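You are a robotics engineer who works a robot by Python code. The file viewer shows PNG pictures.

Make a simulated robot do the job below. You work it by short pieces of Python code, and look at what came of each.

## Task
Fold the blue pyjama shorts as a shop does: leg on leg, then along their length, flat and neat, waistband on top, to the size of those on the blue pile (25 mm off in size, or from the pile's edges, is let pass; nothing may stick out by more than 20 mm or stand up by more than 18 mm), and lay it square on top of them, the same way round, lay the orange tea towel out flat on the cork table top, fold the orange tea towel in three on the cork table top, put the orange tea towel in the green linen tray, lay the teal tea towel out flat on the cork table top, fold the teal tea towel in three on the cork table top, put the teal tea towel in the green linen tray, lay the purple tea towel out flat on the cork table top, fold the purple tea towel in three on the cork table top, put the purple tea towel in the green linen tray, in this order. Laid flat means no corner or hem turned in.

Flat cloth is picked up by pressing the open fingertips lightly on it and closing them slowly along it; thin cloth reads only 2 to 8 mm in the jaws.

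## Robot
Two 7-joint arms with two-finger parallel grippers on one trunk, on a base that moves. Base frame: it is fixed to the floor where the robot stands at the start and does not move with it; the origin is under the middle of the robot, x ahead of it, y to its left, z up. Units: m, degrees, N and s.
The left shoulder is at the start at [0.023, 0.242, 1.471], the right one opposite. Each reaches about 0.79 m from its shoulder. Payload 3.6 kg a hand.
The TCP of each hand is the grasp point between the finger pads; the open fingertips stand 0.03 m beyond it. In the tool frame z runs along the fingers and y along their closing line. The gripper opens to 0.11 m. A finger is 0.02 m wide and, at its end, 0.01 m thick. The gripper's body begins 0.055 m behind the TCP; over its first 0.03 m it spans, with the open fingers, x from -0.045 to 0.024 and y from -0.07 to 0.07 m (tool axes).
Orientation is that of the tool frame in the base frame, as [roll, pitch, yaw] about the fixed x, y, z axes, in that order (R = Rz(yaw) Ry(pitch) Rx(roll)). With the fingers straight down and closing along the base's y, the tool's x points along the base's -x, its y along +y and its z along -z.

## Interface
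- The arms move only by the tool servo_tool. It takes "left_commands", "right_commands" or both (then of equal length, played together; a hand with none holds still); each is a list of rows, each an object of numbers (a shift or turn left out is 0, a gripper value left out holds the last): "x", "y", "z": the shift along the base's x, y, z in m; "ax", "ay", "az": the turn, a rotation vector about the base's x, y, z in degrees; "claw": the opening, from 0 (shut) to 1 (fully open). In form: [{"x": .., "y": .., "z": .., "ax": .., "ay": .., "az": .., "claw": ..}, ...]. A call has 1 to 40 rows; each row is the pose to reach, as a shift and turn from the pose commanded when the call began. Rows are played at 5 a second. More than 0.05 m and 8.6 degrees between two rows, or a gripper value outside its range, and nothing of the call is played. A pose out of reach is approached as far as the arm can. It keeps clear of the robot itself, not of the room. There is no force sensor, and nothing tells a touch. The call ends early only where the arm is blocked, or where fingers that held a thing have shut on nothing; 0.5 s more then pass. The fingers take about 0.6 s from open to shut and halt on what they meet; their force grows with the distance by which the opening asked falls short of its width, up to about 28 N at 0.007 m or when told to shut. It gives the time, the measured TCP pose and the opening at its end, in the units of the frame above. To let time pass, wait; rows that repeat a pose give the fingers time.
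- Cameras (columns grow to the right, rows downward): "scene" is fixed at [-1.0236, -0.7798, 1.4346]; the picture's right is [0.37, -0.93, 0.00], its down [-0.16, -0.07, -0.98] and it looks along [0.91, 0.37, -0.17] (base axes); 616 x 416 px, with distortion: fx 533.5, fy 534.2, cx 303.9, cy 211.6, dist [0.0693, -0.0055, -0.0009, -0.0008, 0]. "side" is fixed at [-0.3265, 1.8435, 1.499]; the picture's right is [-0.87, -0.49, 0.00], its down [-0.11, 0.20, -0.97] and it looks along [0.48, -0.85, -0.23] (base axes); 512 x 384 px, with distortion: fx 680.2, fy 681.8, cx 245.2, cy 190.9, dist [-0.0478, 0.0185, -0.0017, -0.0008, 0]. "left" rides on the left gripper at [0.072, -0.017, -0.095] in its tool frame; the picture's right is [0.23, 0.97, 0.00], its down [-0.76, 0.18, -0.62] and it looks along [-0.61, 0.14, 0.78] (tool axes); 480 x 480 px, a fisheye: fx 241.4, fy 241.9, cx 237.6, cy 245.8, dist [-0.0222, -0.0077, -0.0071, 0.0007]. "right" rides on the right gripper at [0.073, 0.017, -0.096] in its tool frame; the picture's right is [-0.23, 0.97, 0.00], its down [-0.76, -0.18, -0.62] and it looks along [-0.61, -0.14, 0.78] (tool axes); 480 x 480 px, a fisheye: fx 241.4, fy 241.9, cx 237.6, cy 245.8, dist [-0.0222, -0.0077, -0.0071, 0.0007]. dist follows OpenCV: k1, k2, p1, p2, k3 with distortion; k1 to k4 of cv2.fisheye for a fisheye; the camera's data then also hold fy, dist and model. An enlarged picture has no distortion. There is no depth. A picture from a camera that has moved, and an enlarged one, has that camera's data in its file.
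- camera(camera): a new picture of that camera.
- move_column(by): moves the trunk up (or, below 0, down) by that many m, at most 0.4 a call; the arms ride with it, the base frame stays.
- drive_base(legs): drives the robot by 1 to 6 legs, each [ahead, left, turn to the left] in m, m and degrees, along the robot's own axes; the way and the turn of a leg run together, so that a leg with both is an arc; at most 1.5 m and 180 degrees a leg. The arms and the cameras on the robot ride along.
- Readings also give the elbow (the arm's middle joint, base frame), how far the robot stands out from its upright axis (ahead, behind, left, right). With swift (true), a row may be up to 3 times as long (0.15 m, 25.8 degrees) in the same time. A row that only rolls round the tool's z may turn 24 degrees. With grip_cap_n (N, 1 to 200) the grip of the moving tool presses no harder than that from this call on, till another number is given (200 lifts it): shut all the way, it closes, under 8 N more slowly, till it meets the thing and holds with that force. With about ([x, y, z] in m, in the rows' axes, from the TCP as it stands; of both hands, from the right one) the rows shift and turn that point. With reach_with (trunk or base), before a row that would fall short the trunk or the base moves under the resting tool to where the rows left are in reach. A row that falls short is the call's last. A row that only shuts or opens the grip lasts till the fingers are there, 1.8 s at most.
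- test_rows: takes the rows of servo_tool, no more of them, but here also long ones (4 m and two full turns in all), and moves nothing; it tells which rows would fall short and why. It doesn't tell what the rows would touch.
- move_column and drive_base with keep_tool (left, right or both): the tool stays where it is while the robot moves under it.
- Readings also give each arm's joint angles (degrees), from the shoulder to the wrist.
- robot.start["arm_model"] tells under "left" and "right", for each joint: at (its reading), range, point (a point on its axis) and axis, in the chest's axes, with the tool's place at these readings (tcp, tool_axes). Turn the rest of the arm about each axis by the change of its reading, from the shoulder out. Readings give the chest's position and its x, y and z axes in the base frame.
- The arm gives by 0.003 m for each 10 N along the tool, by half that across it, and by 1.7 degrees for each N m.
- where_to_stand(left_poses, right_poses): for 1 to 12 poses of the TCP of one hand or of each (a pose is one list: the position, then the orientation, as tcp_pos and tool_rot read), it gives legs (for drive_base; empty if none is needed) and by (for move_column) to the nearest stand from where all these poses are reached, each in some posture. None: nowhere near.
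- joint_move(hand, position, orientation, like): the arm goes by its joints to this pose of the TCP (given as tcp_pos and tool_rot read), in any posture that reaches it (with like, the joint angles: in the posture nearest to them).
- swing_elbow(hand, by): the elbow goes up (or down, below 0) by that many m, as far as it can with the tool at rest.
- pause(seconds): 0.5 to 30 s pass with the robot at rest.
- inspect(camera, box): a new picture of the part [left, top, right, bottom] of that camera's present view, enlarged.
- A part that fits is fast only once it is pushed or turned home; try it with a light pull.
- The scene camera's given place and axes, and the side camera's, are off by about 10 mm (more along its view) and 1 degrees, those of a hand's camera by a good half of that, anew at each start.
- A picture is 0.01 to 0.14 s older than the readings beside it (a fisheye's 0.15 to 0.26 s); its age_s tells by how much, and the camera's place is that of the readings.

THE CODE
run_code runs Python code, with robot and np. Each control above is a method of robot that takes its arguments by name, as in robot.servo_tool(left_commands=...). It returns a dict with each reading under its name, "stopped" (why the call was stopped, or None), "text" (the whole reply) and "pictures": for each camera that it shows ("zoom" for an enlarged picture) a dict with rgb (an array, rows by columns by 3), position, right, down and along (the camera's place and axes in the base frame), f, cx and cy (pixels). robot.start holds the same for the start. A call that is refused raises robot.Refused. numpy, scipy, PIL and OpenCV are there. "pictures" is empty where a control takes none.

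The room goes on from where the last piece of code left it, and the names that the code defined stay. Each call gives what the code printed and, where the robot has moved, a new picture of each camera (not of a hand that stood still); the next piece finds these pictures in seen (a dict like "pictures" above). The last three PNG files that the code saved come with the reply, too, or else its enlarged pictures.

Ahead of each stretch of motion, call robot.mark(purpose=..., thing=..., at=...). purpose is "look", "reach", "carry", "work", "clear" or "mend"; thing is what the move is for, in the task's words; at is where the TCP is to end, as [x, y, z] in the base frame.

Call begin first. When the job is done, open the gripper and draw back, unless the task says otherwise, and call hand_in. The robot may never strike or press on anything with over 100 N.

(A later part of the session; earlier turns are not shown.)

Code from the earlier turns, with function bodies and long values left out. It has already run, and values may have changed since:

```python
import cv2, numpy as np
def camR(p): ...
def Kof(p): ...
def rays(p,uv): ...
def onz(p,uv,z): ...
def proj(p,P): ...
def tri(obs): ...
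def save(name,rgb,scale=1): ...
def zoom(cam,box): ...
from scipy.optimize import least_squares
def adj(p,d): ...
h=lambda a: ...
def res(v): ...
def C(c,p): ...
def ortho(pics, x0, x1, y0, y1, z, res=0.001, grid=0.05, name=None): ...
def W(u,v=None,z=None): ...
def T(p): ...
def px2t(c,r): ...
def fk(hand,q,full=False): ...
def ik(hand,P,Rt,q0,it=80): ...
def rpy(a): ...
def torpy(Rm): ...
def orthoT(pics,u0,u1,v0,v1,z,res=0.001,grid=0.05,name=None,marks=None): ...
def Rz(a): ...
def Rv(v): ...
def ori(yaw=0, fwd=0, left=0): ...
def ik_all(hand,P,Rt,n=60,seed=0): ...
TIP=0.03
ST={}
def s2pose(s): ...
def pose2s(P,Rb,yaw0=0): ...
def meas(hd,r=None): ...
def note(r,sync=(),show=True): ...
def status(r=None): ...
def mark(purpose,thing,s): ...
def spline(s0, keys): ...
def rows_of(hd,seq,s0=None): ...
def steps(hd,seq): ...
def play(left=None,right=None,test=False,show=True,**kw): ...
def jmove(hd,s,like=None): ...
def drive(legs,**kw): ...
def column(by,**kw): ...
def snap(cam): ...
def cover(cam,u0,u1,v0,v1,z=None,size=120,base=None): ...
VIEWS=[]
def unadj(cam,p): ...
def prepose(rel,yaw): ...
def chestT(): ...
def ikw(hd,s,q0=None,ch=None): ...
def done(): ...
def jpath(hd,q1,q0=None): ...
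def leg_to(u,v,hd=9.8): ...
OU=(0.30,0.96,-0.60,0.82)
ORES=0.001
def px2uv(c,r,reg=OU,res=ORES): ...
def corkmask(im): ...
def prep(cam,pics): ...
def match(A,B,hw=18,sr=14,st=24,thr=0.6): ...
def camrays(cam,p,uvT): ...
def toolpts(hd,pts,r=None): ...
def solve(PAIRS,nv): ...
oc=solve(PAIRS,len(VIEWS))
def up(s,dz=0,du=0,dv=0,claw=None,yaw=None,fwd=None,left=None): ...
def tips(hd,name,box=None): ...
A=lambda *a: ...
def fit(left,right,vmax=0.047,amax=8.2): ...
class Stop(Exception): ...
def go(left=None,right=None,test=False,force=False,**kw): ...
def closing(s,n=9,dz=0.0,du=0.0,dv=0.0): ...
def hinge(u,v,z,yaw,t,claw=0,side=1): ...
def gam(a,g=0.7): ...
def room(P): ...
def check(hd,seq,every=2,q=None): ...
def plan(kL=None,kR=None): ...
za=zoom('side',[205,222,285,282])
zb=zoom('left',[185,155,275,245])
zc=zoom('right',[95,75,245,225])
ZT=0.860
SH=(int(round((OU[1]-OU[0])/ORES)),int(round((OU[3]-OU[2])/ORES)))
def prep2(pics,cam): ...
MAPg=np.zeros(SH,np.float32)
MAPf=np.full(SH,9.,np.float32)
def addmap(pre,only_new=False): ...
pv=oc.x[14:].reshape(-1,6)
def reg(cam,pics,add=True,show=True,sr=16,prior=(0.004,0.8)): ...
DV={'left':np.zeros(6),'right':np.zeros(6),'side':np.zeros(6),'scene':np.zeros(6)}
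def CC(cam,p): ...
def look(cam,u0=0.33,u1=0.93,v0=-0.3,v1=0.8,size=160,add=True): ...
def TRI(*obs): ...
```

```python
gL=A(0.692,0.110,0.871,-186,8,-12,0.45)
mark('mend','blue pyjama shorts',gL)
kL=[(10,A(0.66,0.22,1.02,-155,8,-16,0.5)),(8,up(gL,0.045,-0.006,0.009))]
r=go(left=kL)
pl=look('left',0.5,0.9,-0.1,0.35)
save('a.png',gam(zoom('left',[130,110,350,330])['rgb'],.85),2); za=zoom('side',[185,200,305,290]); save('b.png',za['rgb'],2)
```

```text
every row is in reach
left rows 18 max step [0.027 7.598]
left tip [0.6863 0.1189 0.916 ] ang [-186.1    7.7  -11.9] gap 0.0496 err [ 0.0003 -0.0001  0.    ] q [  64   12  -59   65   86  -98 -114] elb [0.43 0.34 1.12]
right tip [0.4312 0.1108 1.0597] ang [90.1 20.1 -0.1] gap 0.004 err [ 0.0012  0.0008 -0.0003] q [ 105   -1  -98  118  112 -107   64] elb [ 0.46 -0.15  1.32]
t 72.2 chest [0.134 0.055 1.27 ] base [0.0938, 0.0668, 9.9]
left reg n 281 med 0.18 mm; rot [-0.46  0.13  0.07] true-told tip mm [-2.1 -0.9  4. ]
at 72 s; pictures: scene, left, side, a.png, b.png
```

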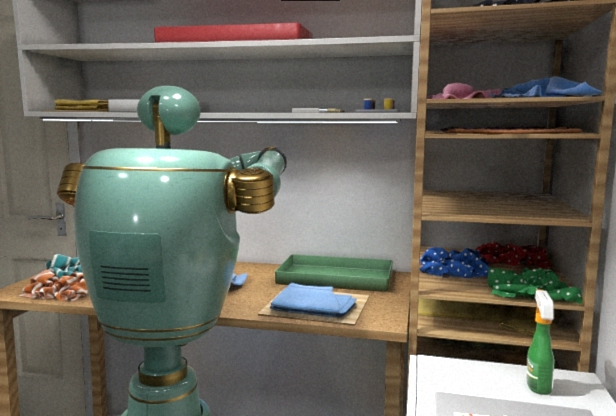

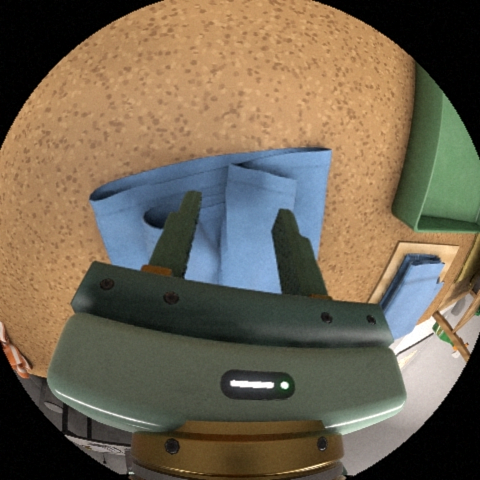

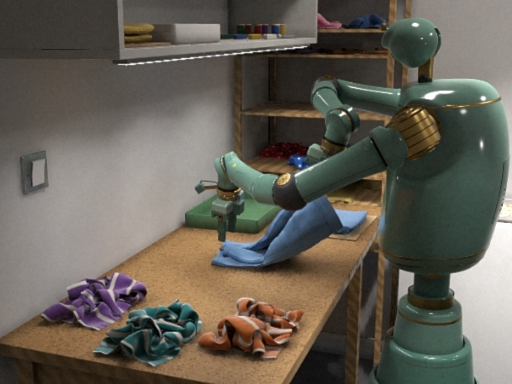

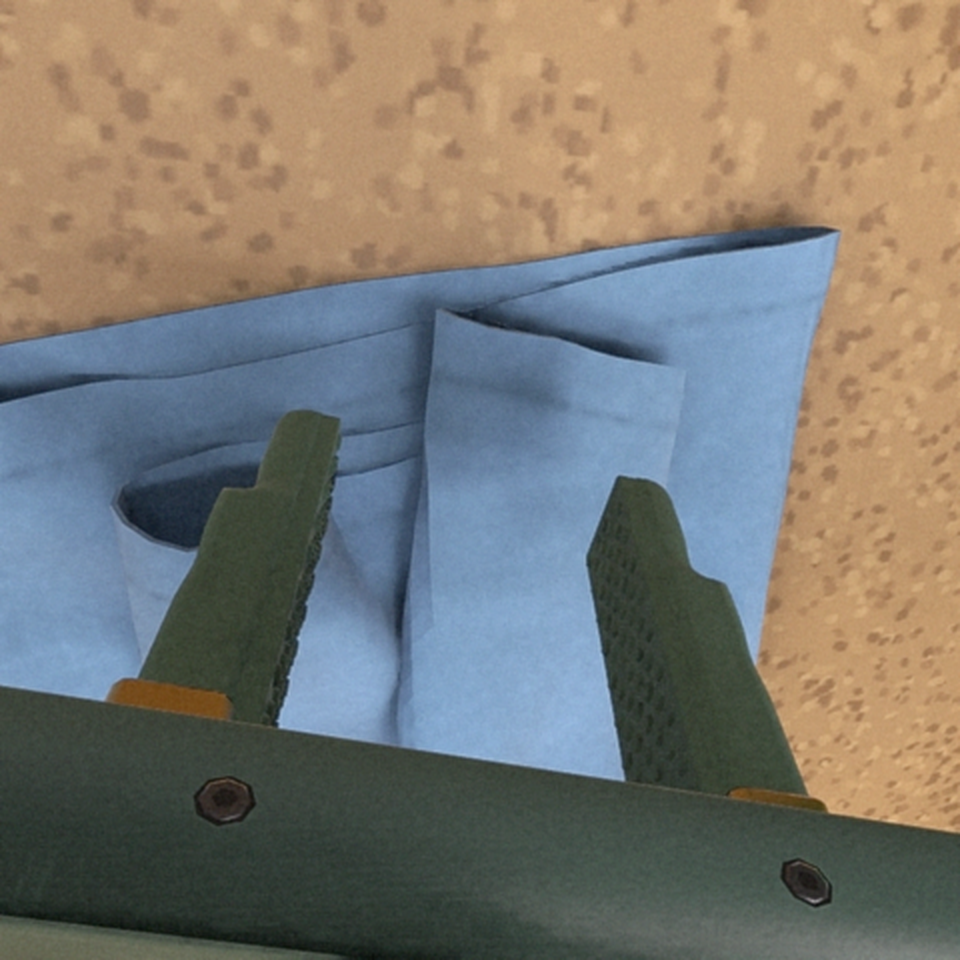

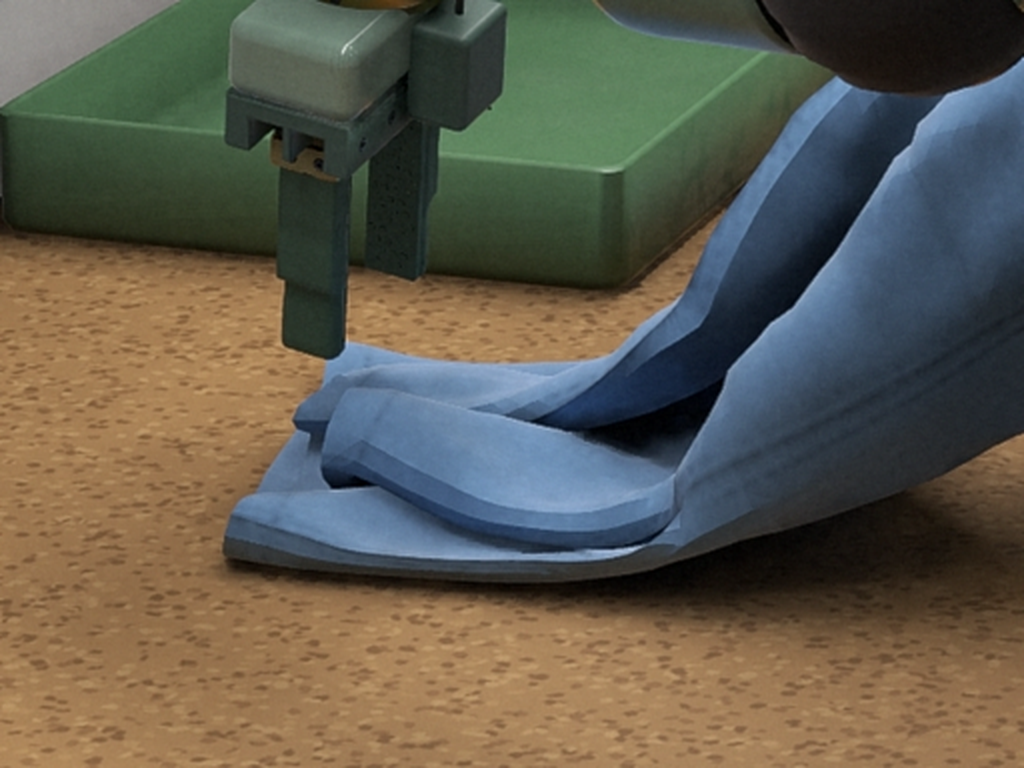

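```python
gL=A(0.694,0.111,0.869,-186,8,-12,0.45)
r=play(left=np.vstack([spline(ST['left'],[(4,gL)]),closing(gL,7,-0.0035)]))
save('a.png',gam(zoom('left',[160,130,320,290])['rgb'],.85),2); za=zoom('side',[195,215,275,275]); save('b.png',za['rgb'],2)
```

```text
left rows 12 max step [0.015 0.   ]
left tip [0.6943 0.1112 0.8669] ang [-186.1    7.9  -12.2] gap 0.0078 err [0.0003 0.0002 0.0014] q [  61    8  -60   54   80  -89 -123] elb [0.42 0.31 1.11]
right tip [0.4309 0.1106 1.0599] ang [90.1 20.1 -0.1] gap 0.004 err [ 0.0009  0.0006 -0.0001] q [ 105   -1  -98  118  112 -107   64] elb [ 0.46 -0.15  1.32]
t 76.6 chest [0.134 0.055 1.27 ] base [0.0938, 0.0668, 9.9]
at 77 s; pictures: scene, left, side, a.png, b.png
```

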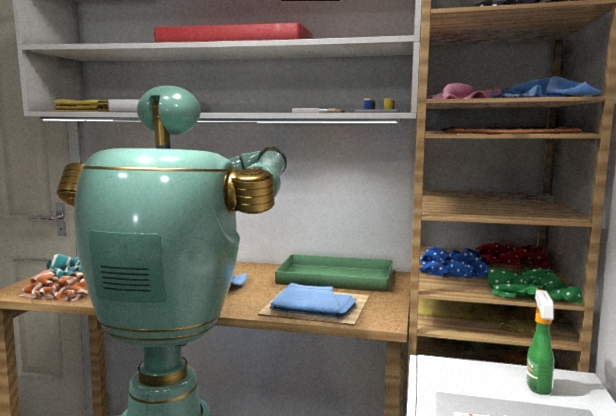

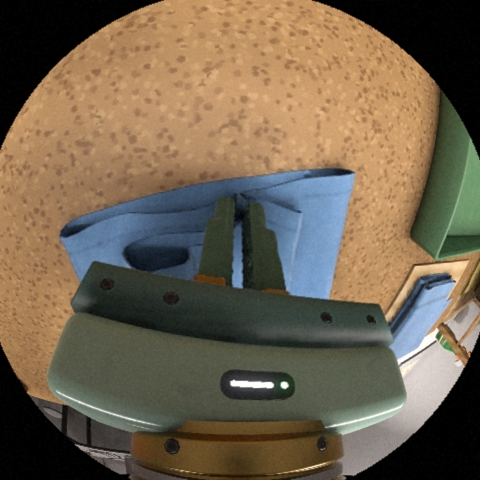

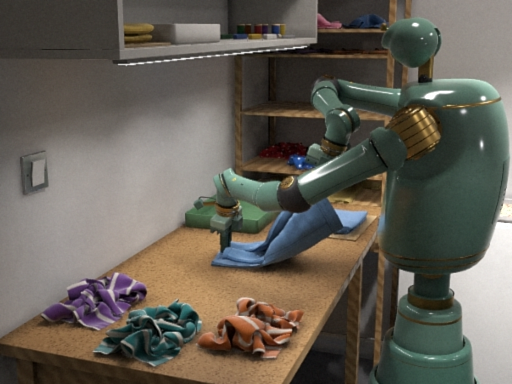

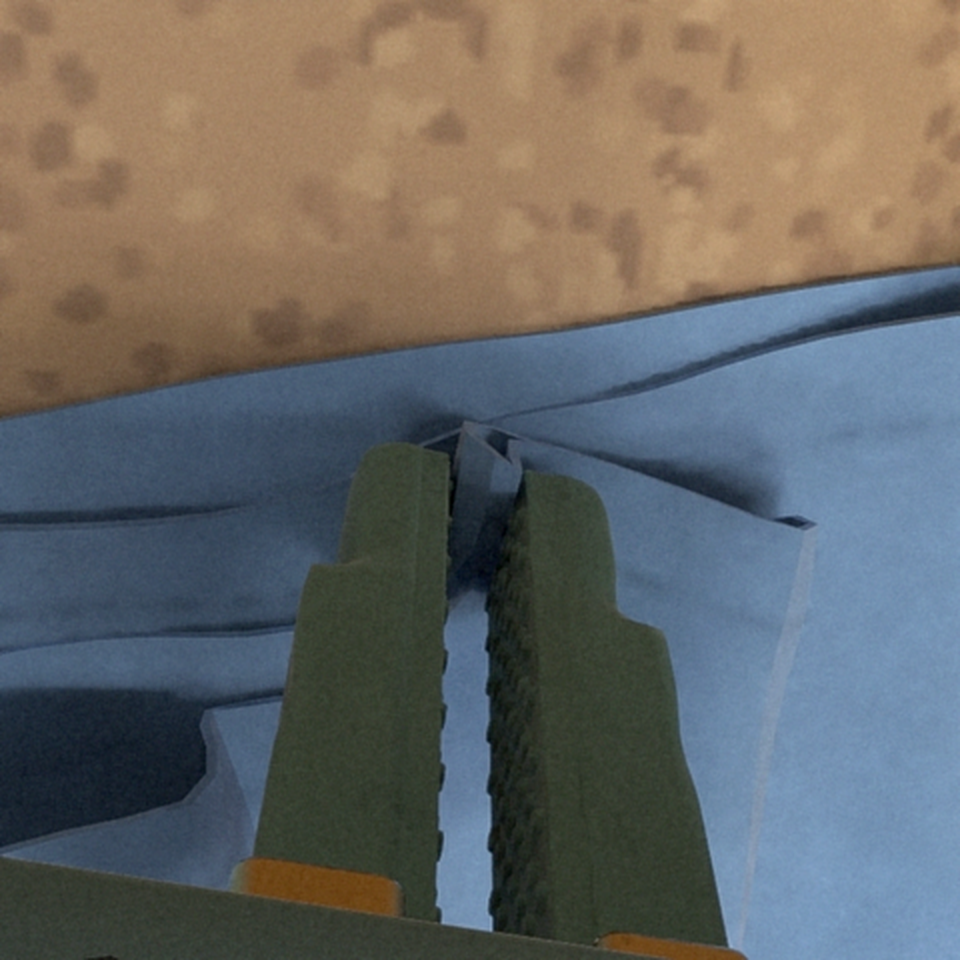

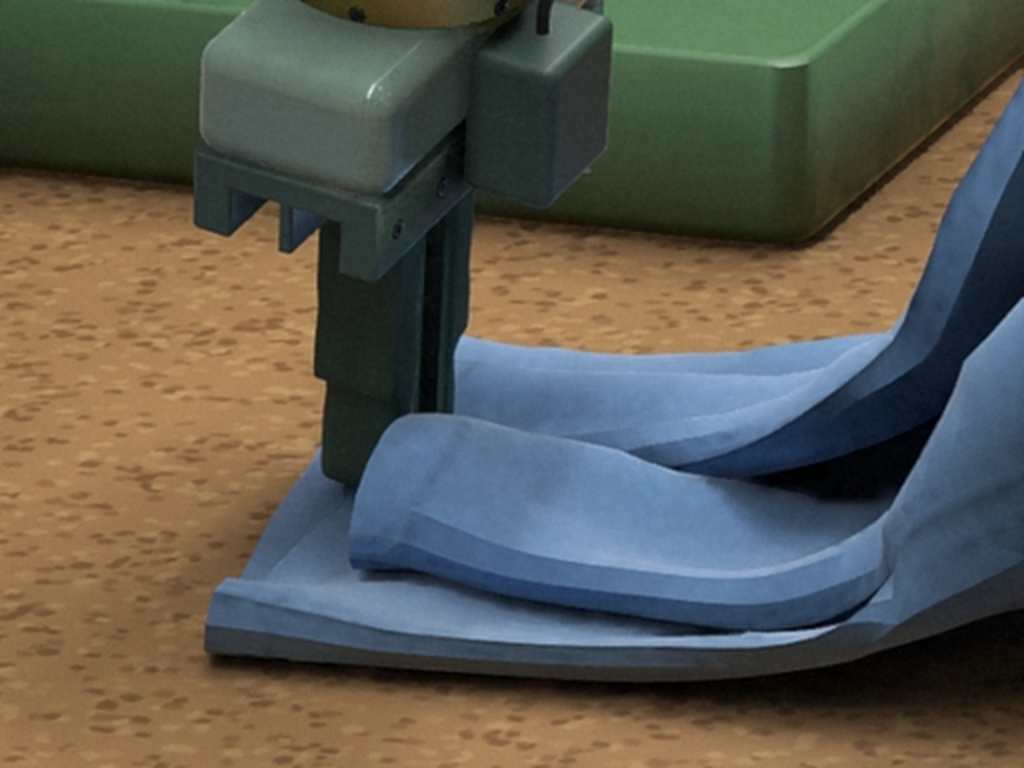

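```python
r=go(left=[(4,A(0.693,0.118,0.92,-186,8,-12,0)),(7,A(0.675,0.19,1.05,-182,8,-8,0))])
save('a.png',gam(zoom('left',[120,100,360,340])['rgb'],.85),2); za=zoom('side',[175,160,355,295]); save('b.png',za['rgb'],2)
save('c.png',gam(zoom('right',[80,70,280,270])['rgb'],.85),2)
```

```text
every row is in reach
left rows 11 max step [0.026 1.067]
left tip [0.6749 0.1907 1.0504] ang [-182.     7.9   -8. ] gap 0.003 err [-0.0001  0.0007  0.0004] q [  75   25  -58   80  108 -120  -94] elb [0.44 0.4  1.19]
right tip [0.4309 0.1106 1.06  ] ang [90.  20.1 -0.1] gap 0.004 err [0.0009 0.0006 0.    ] q [ 105   -1  -98  118  112 -107   64] elb [ 0.46 -0.15  1.32]
t 79.2 chest [0.134 0.055 1.27 ] base [0.0938, 0.0668, 9.9]
at 79 s; pictures: scene, left, side, a.png, b.png, c.png
```

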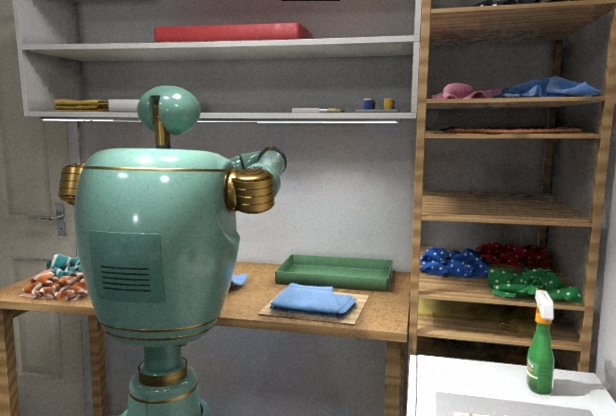

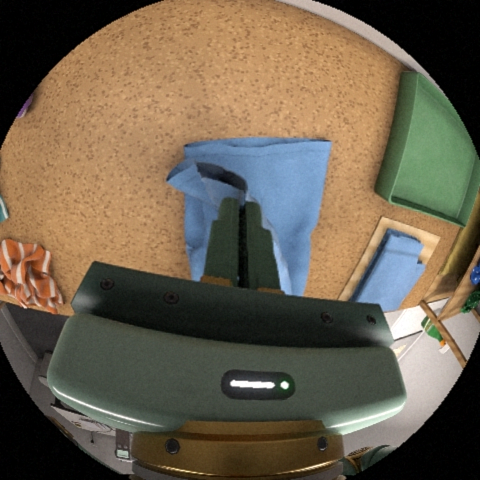

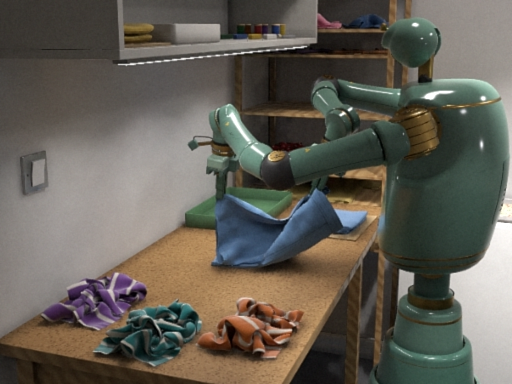

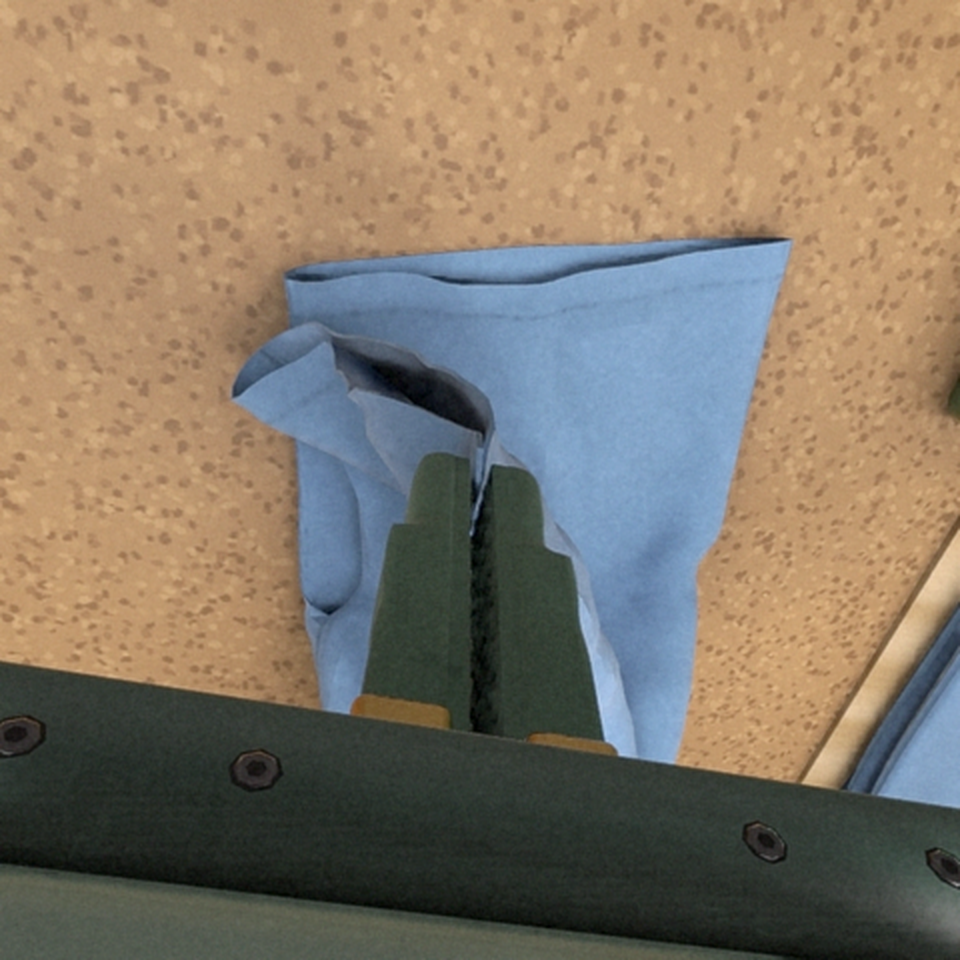

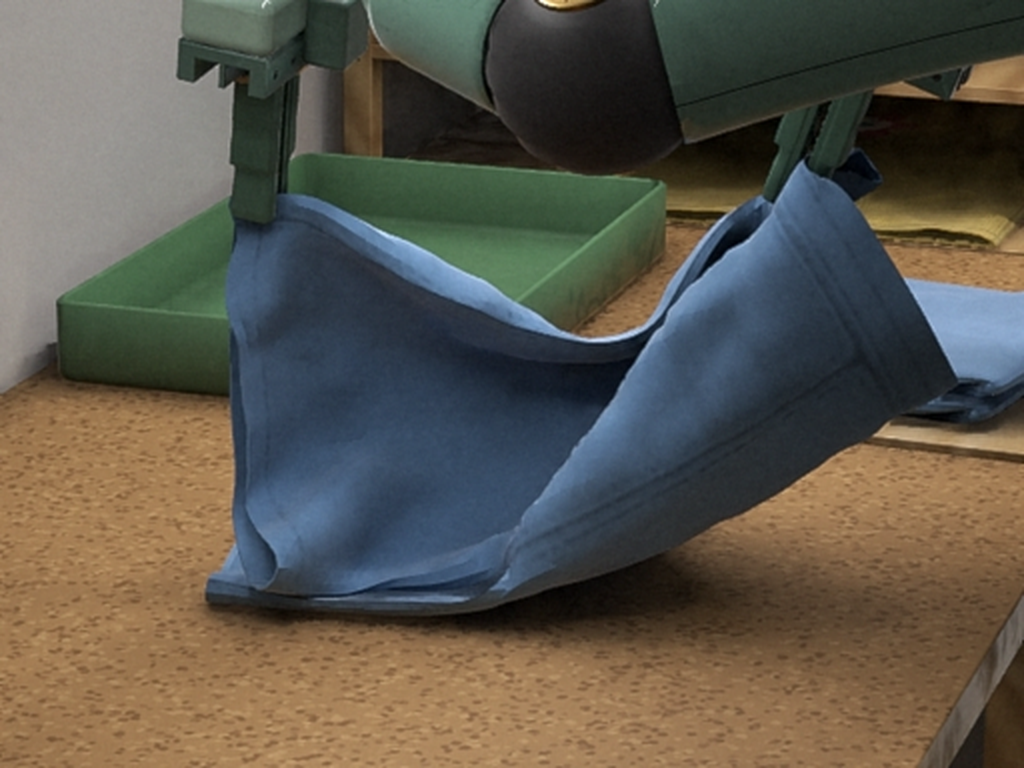

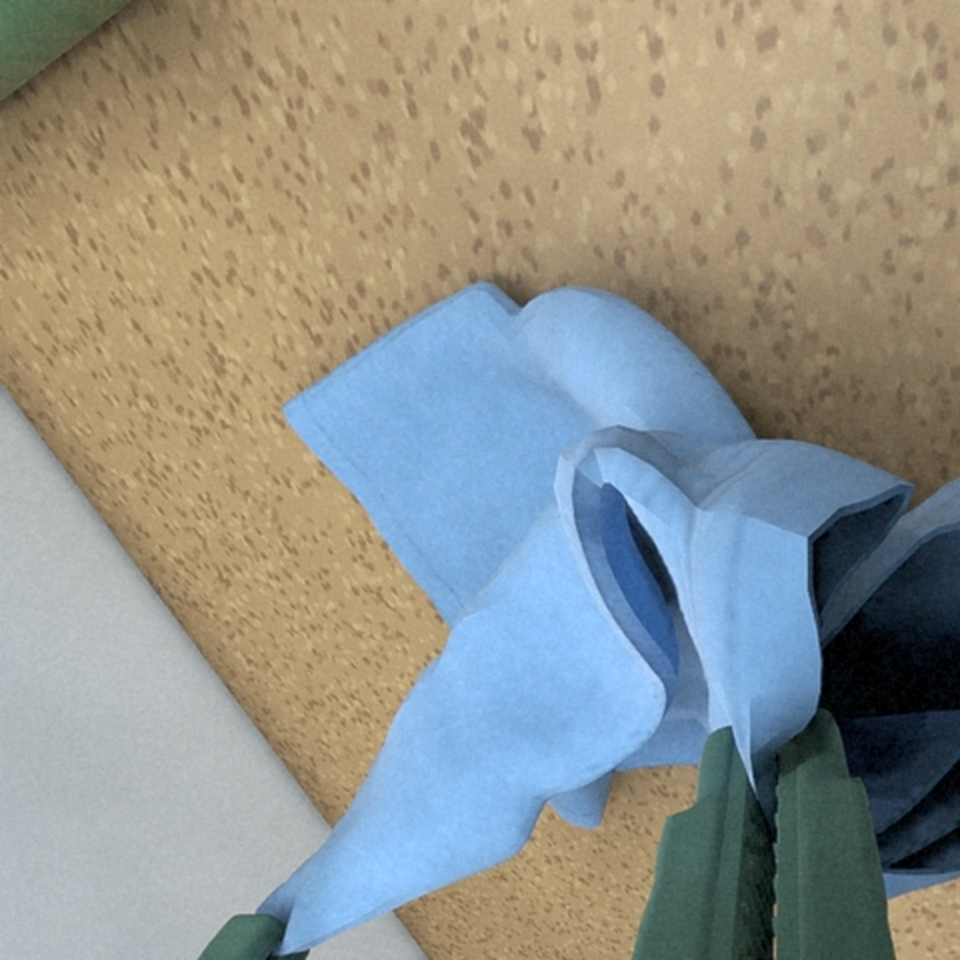

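```python
pl=look('left',0.45,0.9,-0.1,0.45)
_=orthoT(pl,0.45,0.85,-0.1,0.35,ZT+0.008,0.0005,0.05,'a.png')
```

```text
left reg n 504 med 0.14 mm; rot [-0.36 -0.11 -0.06] true-told tip mm [-3.1 -2.2  3.4]
at 79 s; pictures: a.png
```

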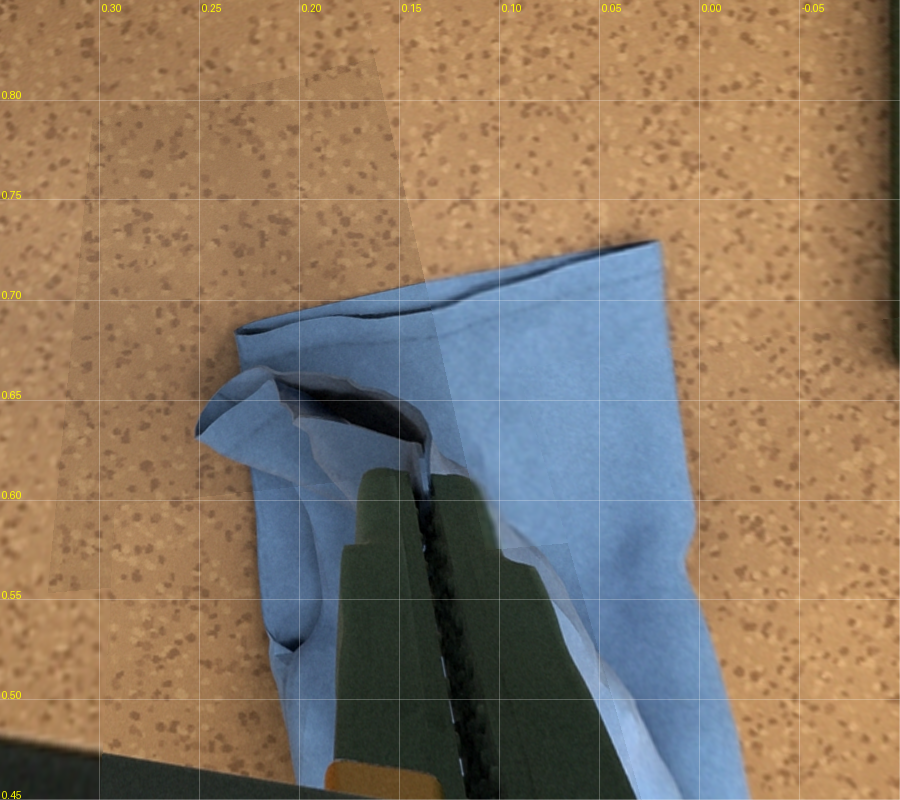

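```python
r=go(left=[(10,A(0.645,0.385,1.055,-178,5,-15,0))],right=[(10,A(0.42,0.155,1.05,90,15,0,0))])
pl=look('left',0.45,0.9,-0.1,0.45)
_=orthoT(pl,0.40,0.85,-0.1,0.45,ZT+0.008,0.0006,0.05,'a.png')
za=zoom('side',[175,160,355,295]); save('b.png',za['rgb'],2)
save('c.png',gam(zoom('right',[80,70,380,300])['rgb'],.85),2)
```

```text
every row is in reach
left rows 10 max step [0.026 1.157]
right rows 10 max step [0.006 0.649]
left tip [0.6456 0.3859 1.0552] ang [-177.9    4.9  -14.9] gap 0.003 err [0.0006 0.0009 0.0002] q [  68   49  -48   81  122 -120 -112] elb [0.36 0.52 1.19]
right tip [0.4212 0.1553 1.0503] ang [90.1 14.8  0.2] gap 0.004 err [0.0012 0.0003 0.0003] q [ 103   -8  -96  108  115 -105   59] elb [ 0.46 -0.12  1.31]
t 82.2 chest [0.134 0.055 1.27 ] base [0.0938, 0.0668, 9.9]
left reg n 449 med 0.12 mm; rot [-0.35 -0.05 -0.06] true-told tip mm [-2.  -2.2  3.4]
at 83 s; pictures: scene, right, left, side, a.png, b.png, c.png
```

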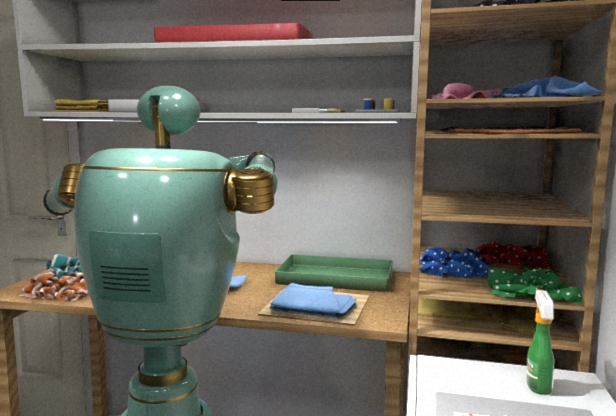

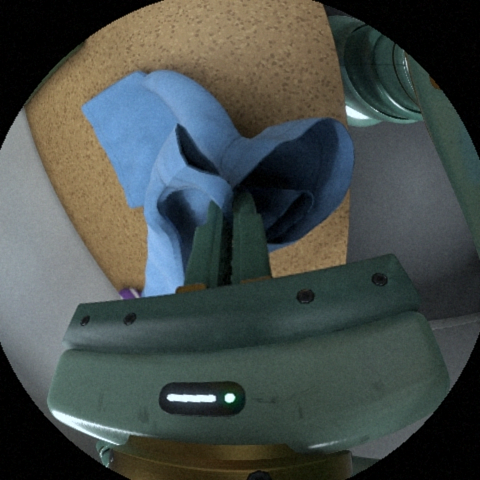

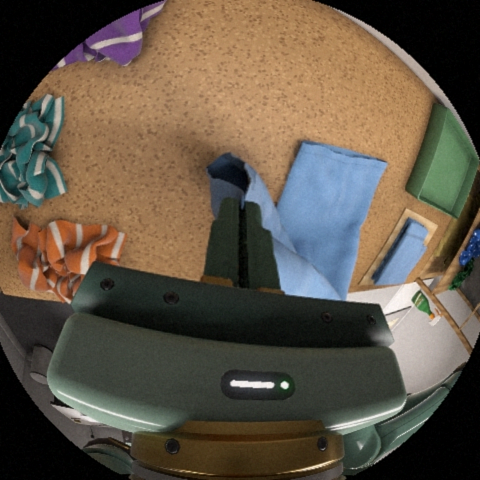

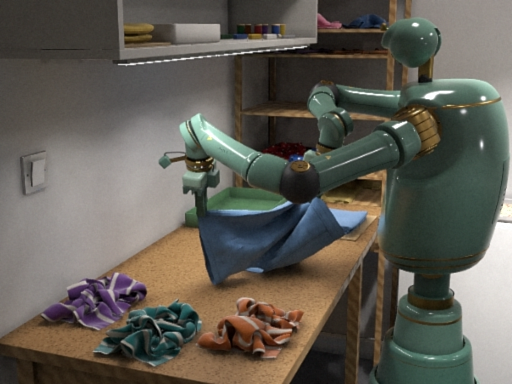

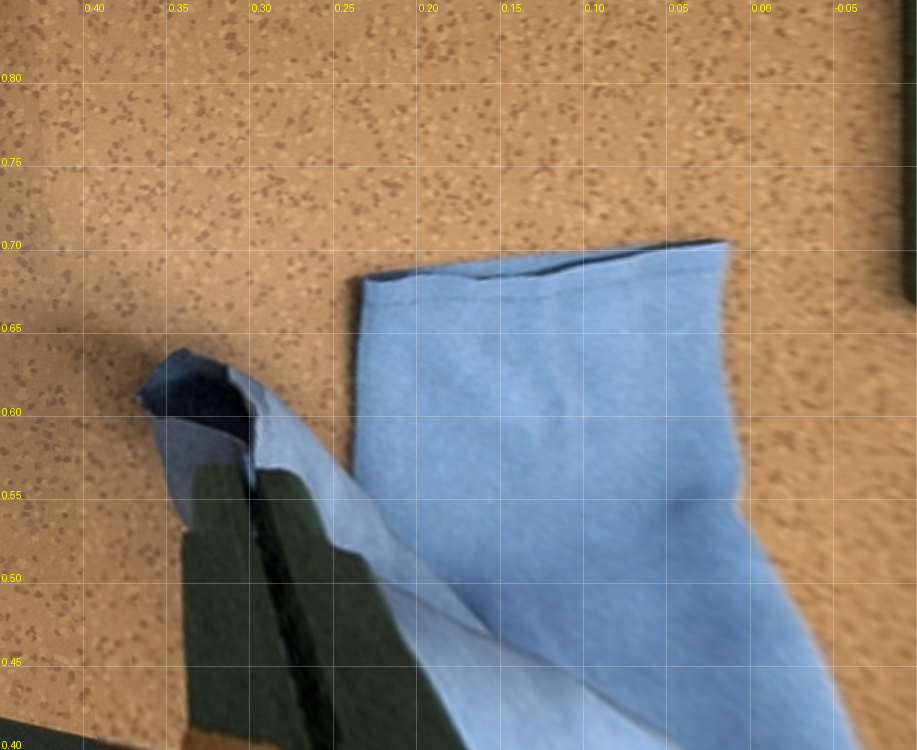

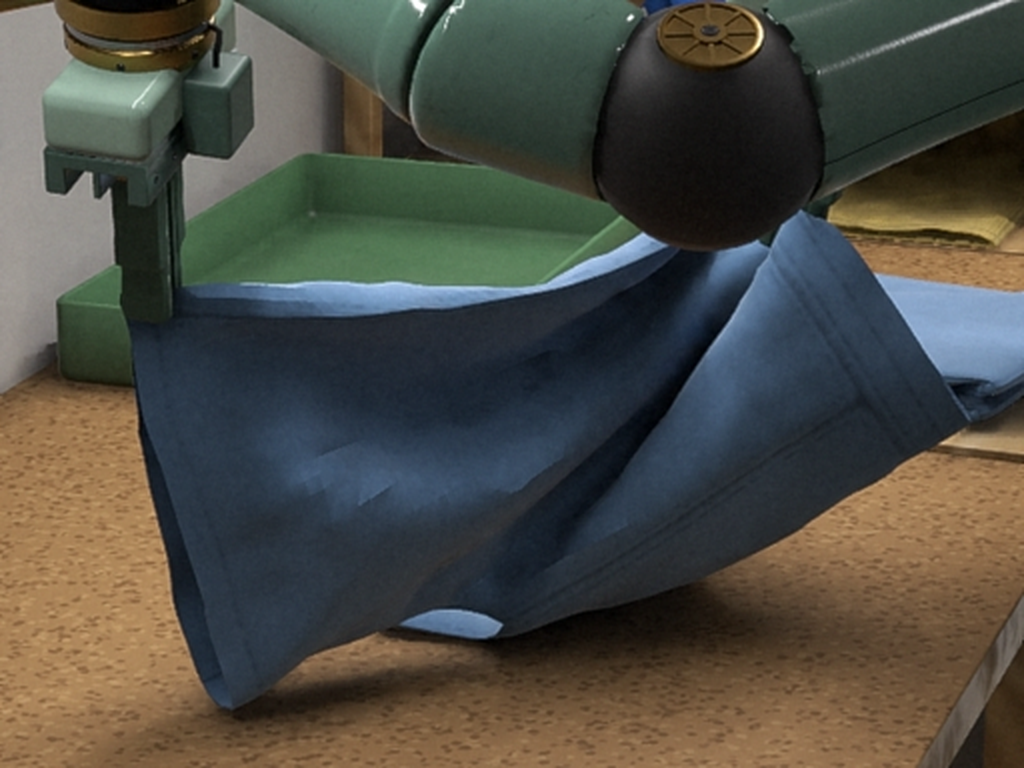

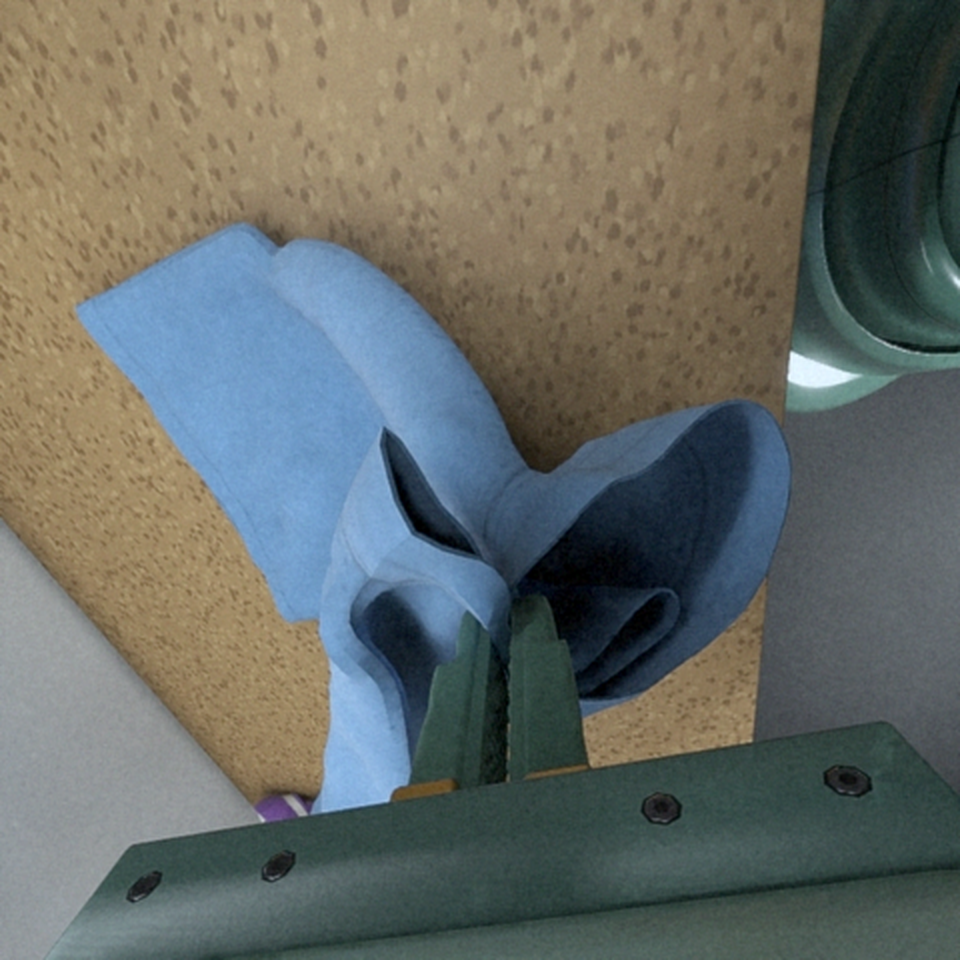

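```python
kL=[(7,A(0.668,0.23,1.075,-180,6,-10,0)),(6,A(0.68,0.11,0.99,-181,8,-10,0)),(7,A(0.688,0.039,0.886,-180,10,-12,0))]
kR=[(7,A(0.40,0.168,1.02,90,8,0,0)),(6,A(0.36,0.175,0.955,91,-6,0,0)),(7,A(0.338,0.146,0.884,93,-16,0,0))]
r=plan(kL,kR)
r=go(kL,kR)
za=zoom('side',[175,160,375,310]); save('b.png',za['rgb'],2)
save('a.png',gam(zoom('left',[80,100,360,340])['rgb'],.85),2)
save('c.png',gam(zoom('right',[80,70,380,300])['rgb'],.85),2)
```

```text
left ik err 0.0002 {}
right ik err 0.0001 {}
left rows 20 max step [0.028 1.03 ]
right rows 20 max step [0.014 2.699]
every row is in reach
every row is in reach
left rows 20 max step [0.028 1.03 ]
right rows 20 max step [0.014 2.699]
left tip [0.688  0.0397 0.8861] ang [-180.    10.1  -12.2] gap 0.0032 err [-0.      0.0007  0.0001] q [  64    0  -63   52   77  -87 -110] elb [0.43 0.27 1.12]
right tip [0.3385 0.1462 0.8839] ang [ 93.  -16.2  -0.2] gap 0.004 err [ 0.0005  0.0002 -0.0001] q [  72   -4 -102   95  111  -95   36] elb [ 0.44 -0.14  1.15]
t 87.0 chest [0.134 0.055 1.272] base [0.0938, 0.0668, 9.9]
at 87 s; pictures: scene, right, left, side, b.png, a.png, c.png
```

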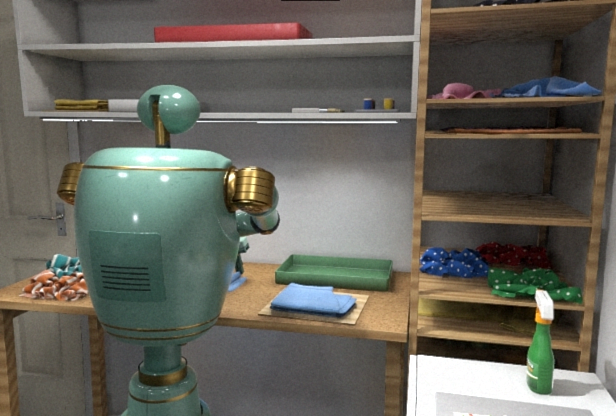

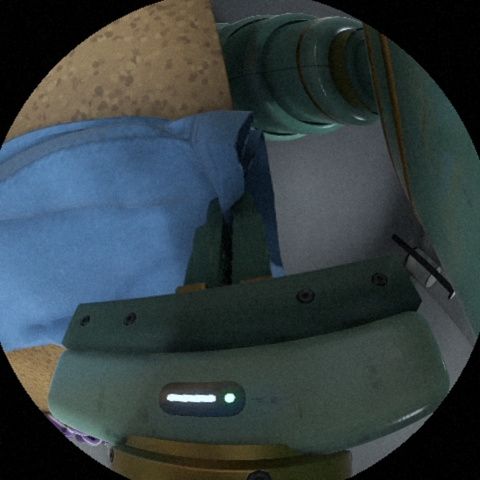

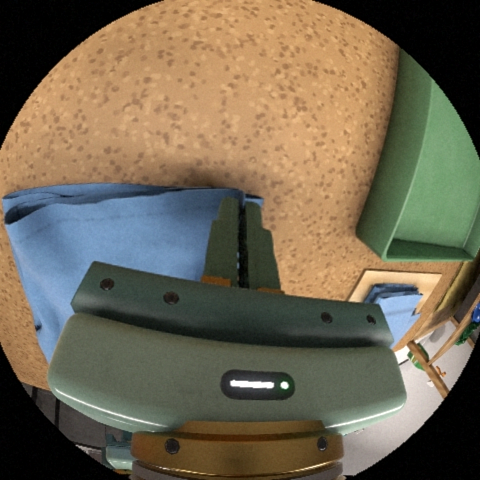

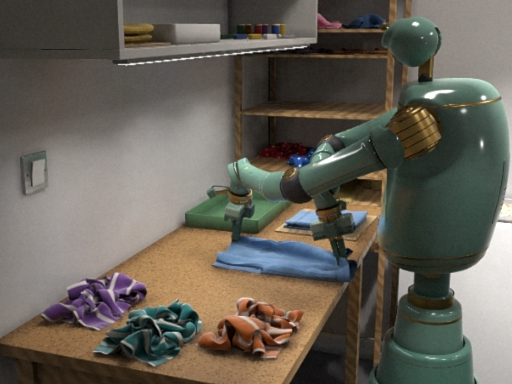

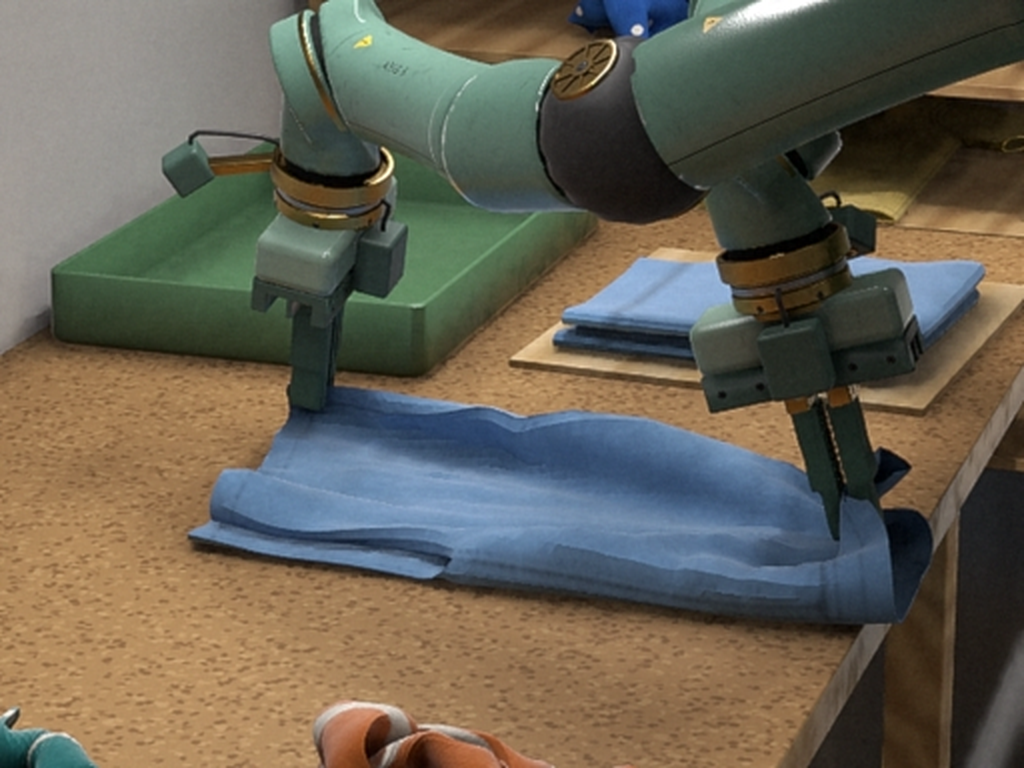

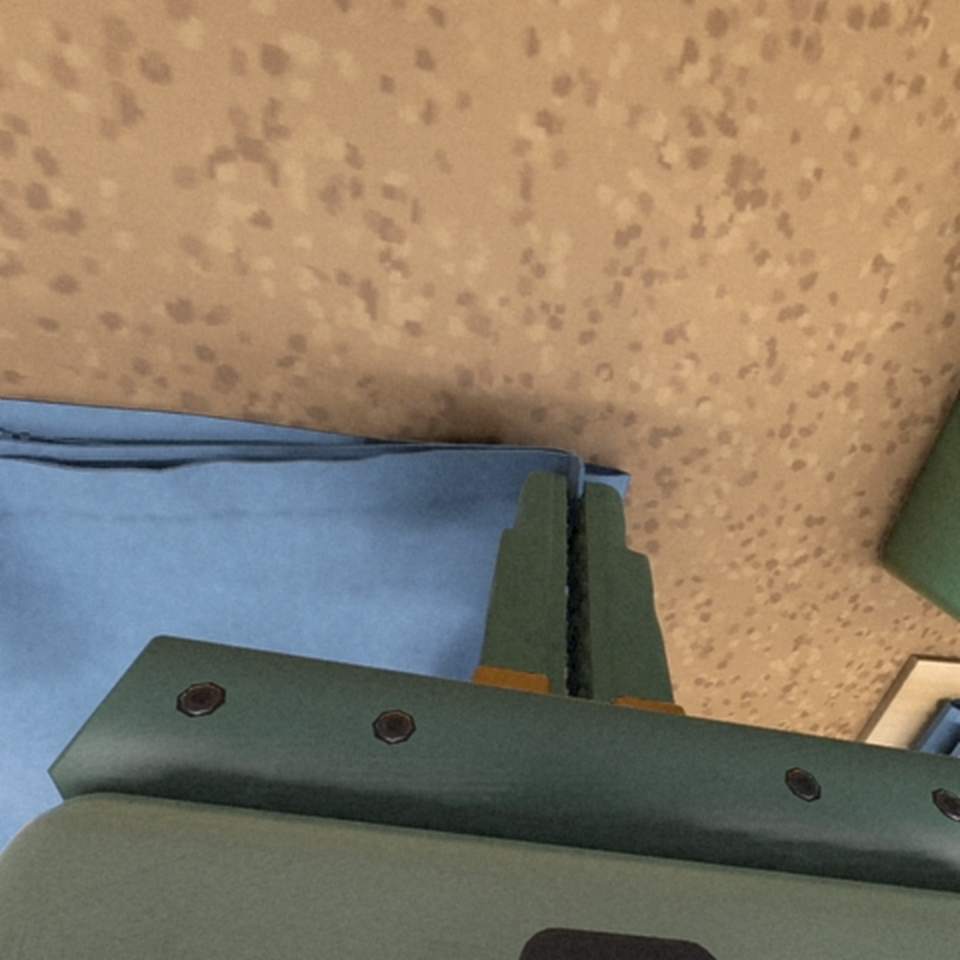

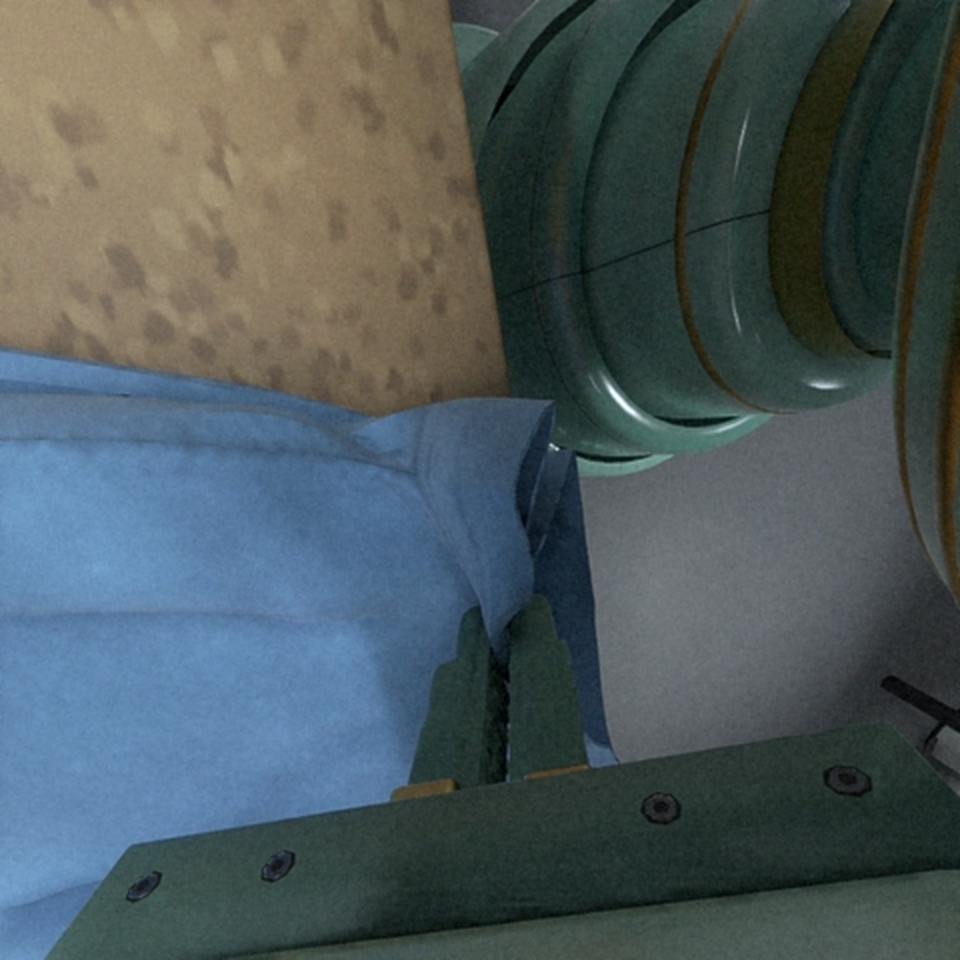

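```python
mark('clear','blue pyjama shorts',A(0.52,0.26,1.08))
kL=[(3,A(0.688,0.035,0.889,-180,10,-12,0.45)),(4,A(0.68,0.04,0.95,-176,10,-12,0.5)),(14,A(0.53,0.28,1.09,-90,3,-14,0.55))]
r=go(left=kL)
pl=look('left',0.33,0.85,-0.1,0.45)
_=orthoT(pl,0.25,0.80,-0.1,0.35,ZT+0.012,0.0006,0.05,'a.png')
za=zoom('side',[195,205,375,310]); save('b.png',za['rgb'],2)
```

```text
every row is in reach
left rows 22 max step [0.027 7.617]
left tip [0.5303 0.2806 1.0904] ang [-89.9   3.  -14.2] gap 0.0592 err [0.0003 0.0006 0.0004] q [  78   58  -62  116  130 -113    4] elb [0.34 0.55 1.23]
right tip [0.3379 0.1463 0.8847] ang [ 92.9 -16.2  -0.2] gap 0.004 err [-0.0001  0.0003  0.0007] q [  72   -4 -102   95  111  -95   36] elb [ 0.44 -0.14  1.15]
t 91.7 chest [0.134 0.056 1.271] base [0.0938, 0.0668, 9.9]
left reg n 429 med 0.14 mm; rot [-0.11 -0.39 -1.18] true-told tip mm [-0.5 -4.3  2.5]
at 92 s; pictures: scene, left, side, a.png, b.png
```

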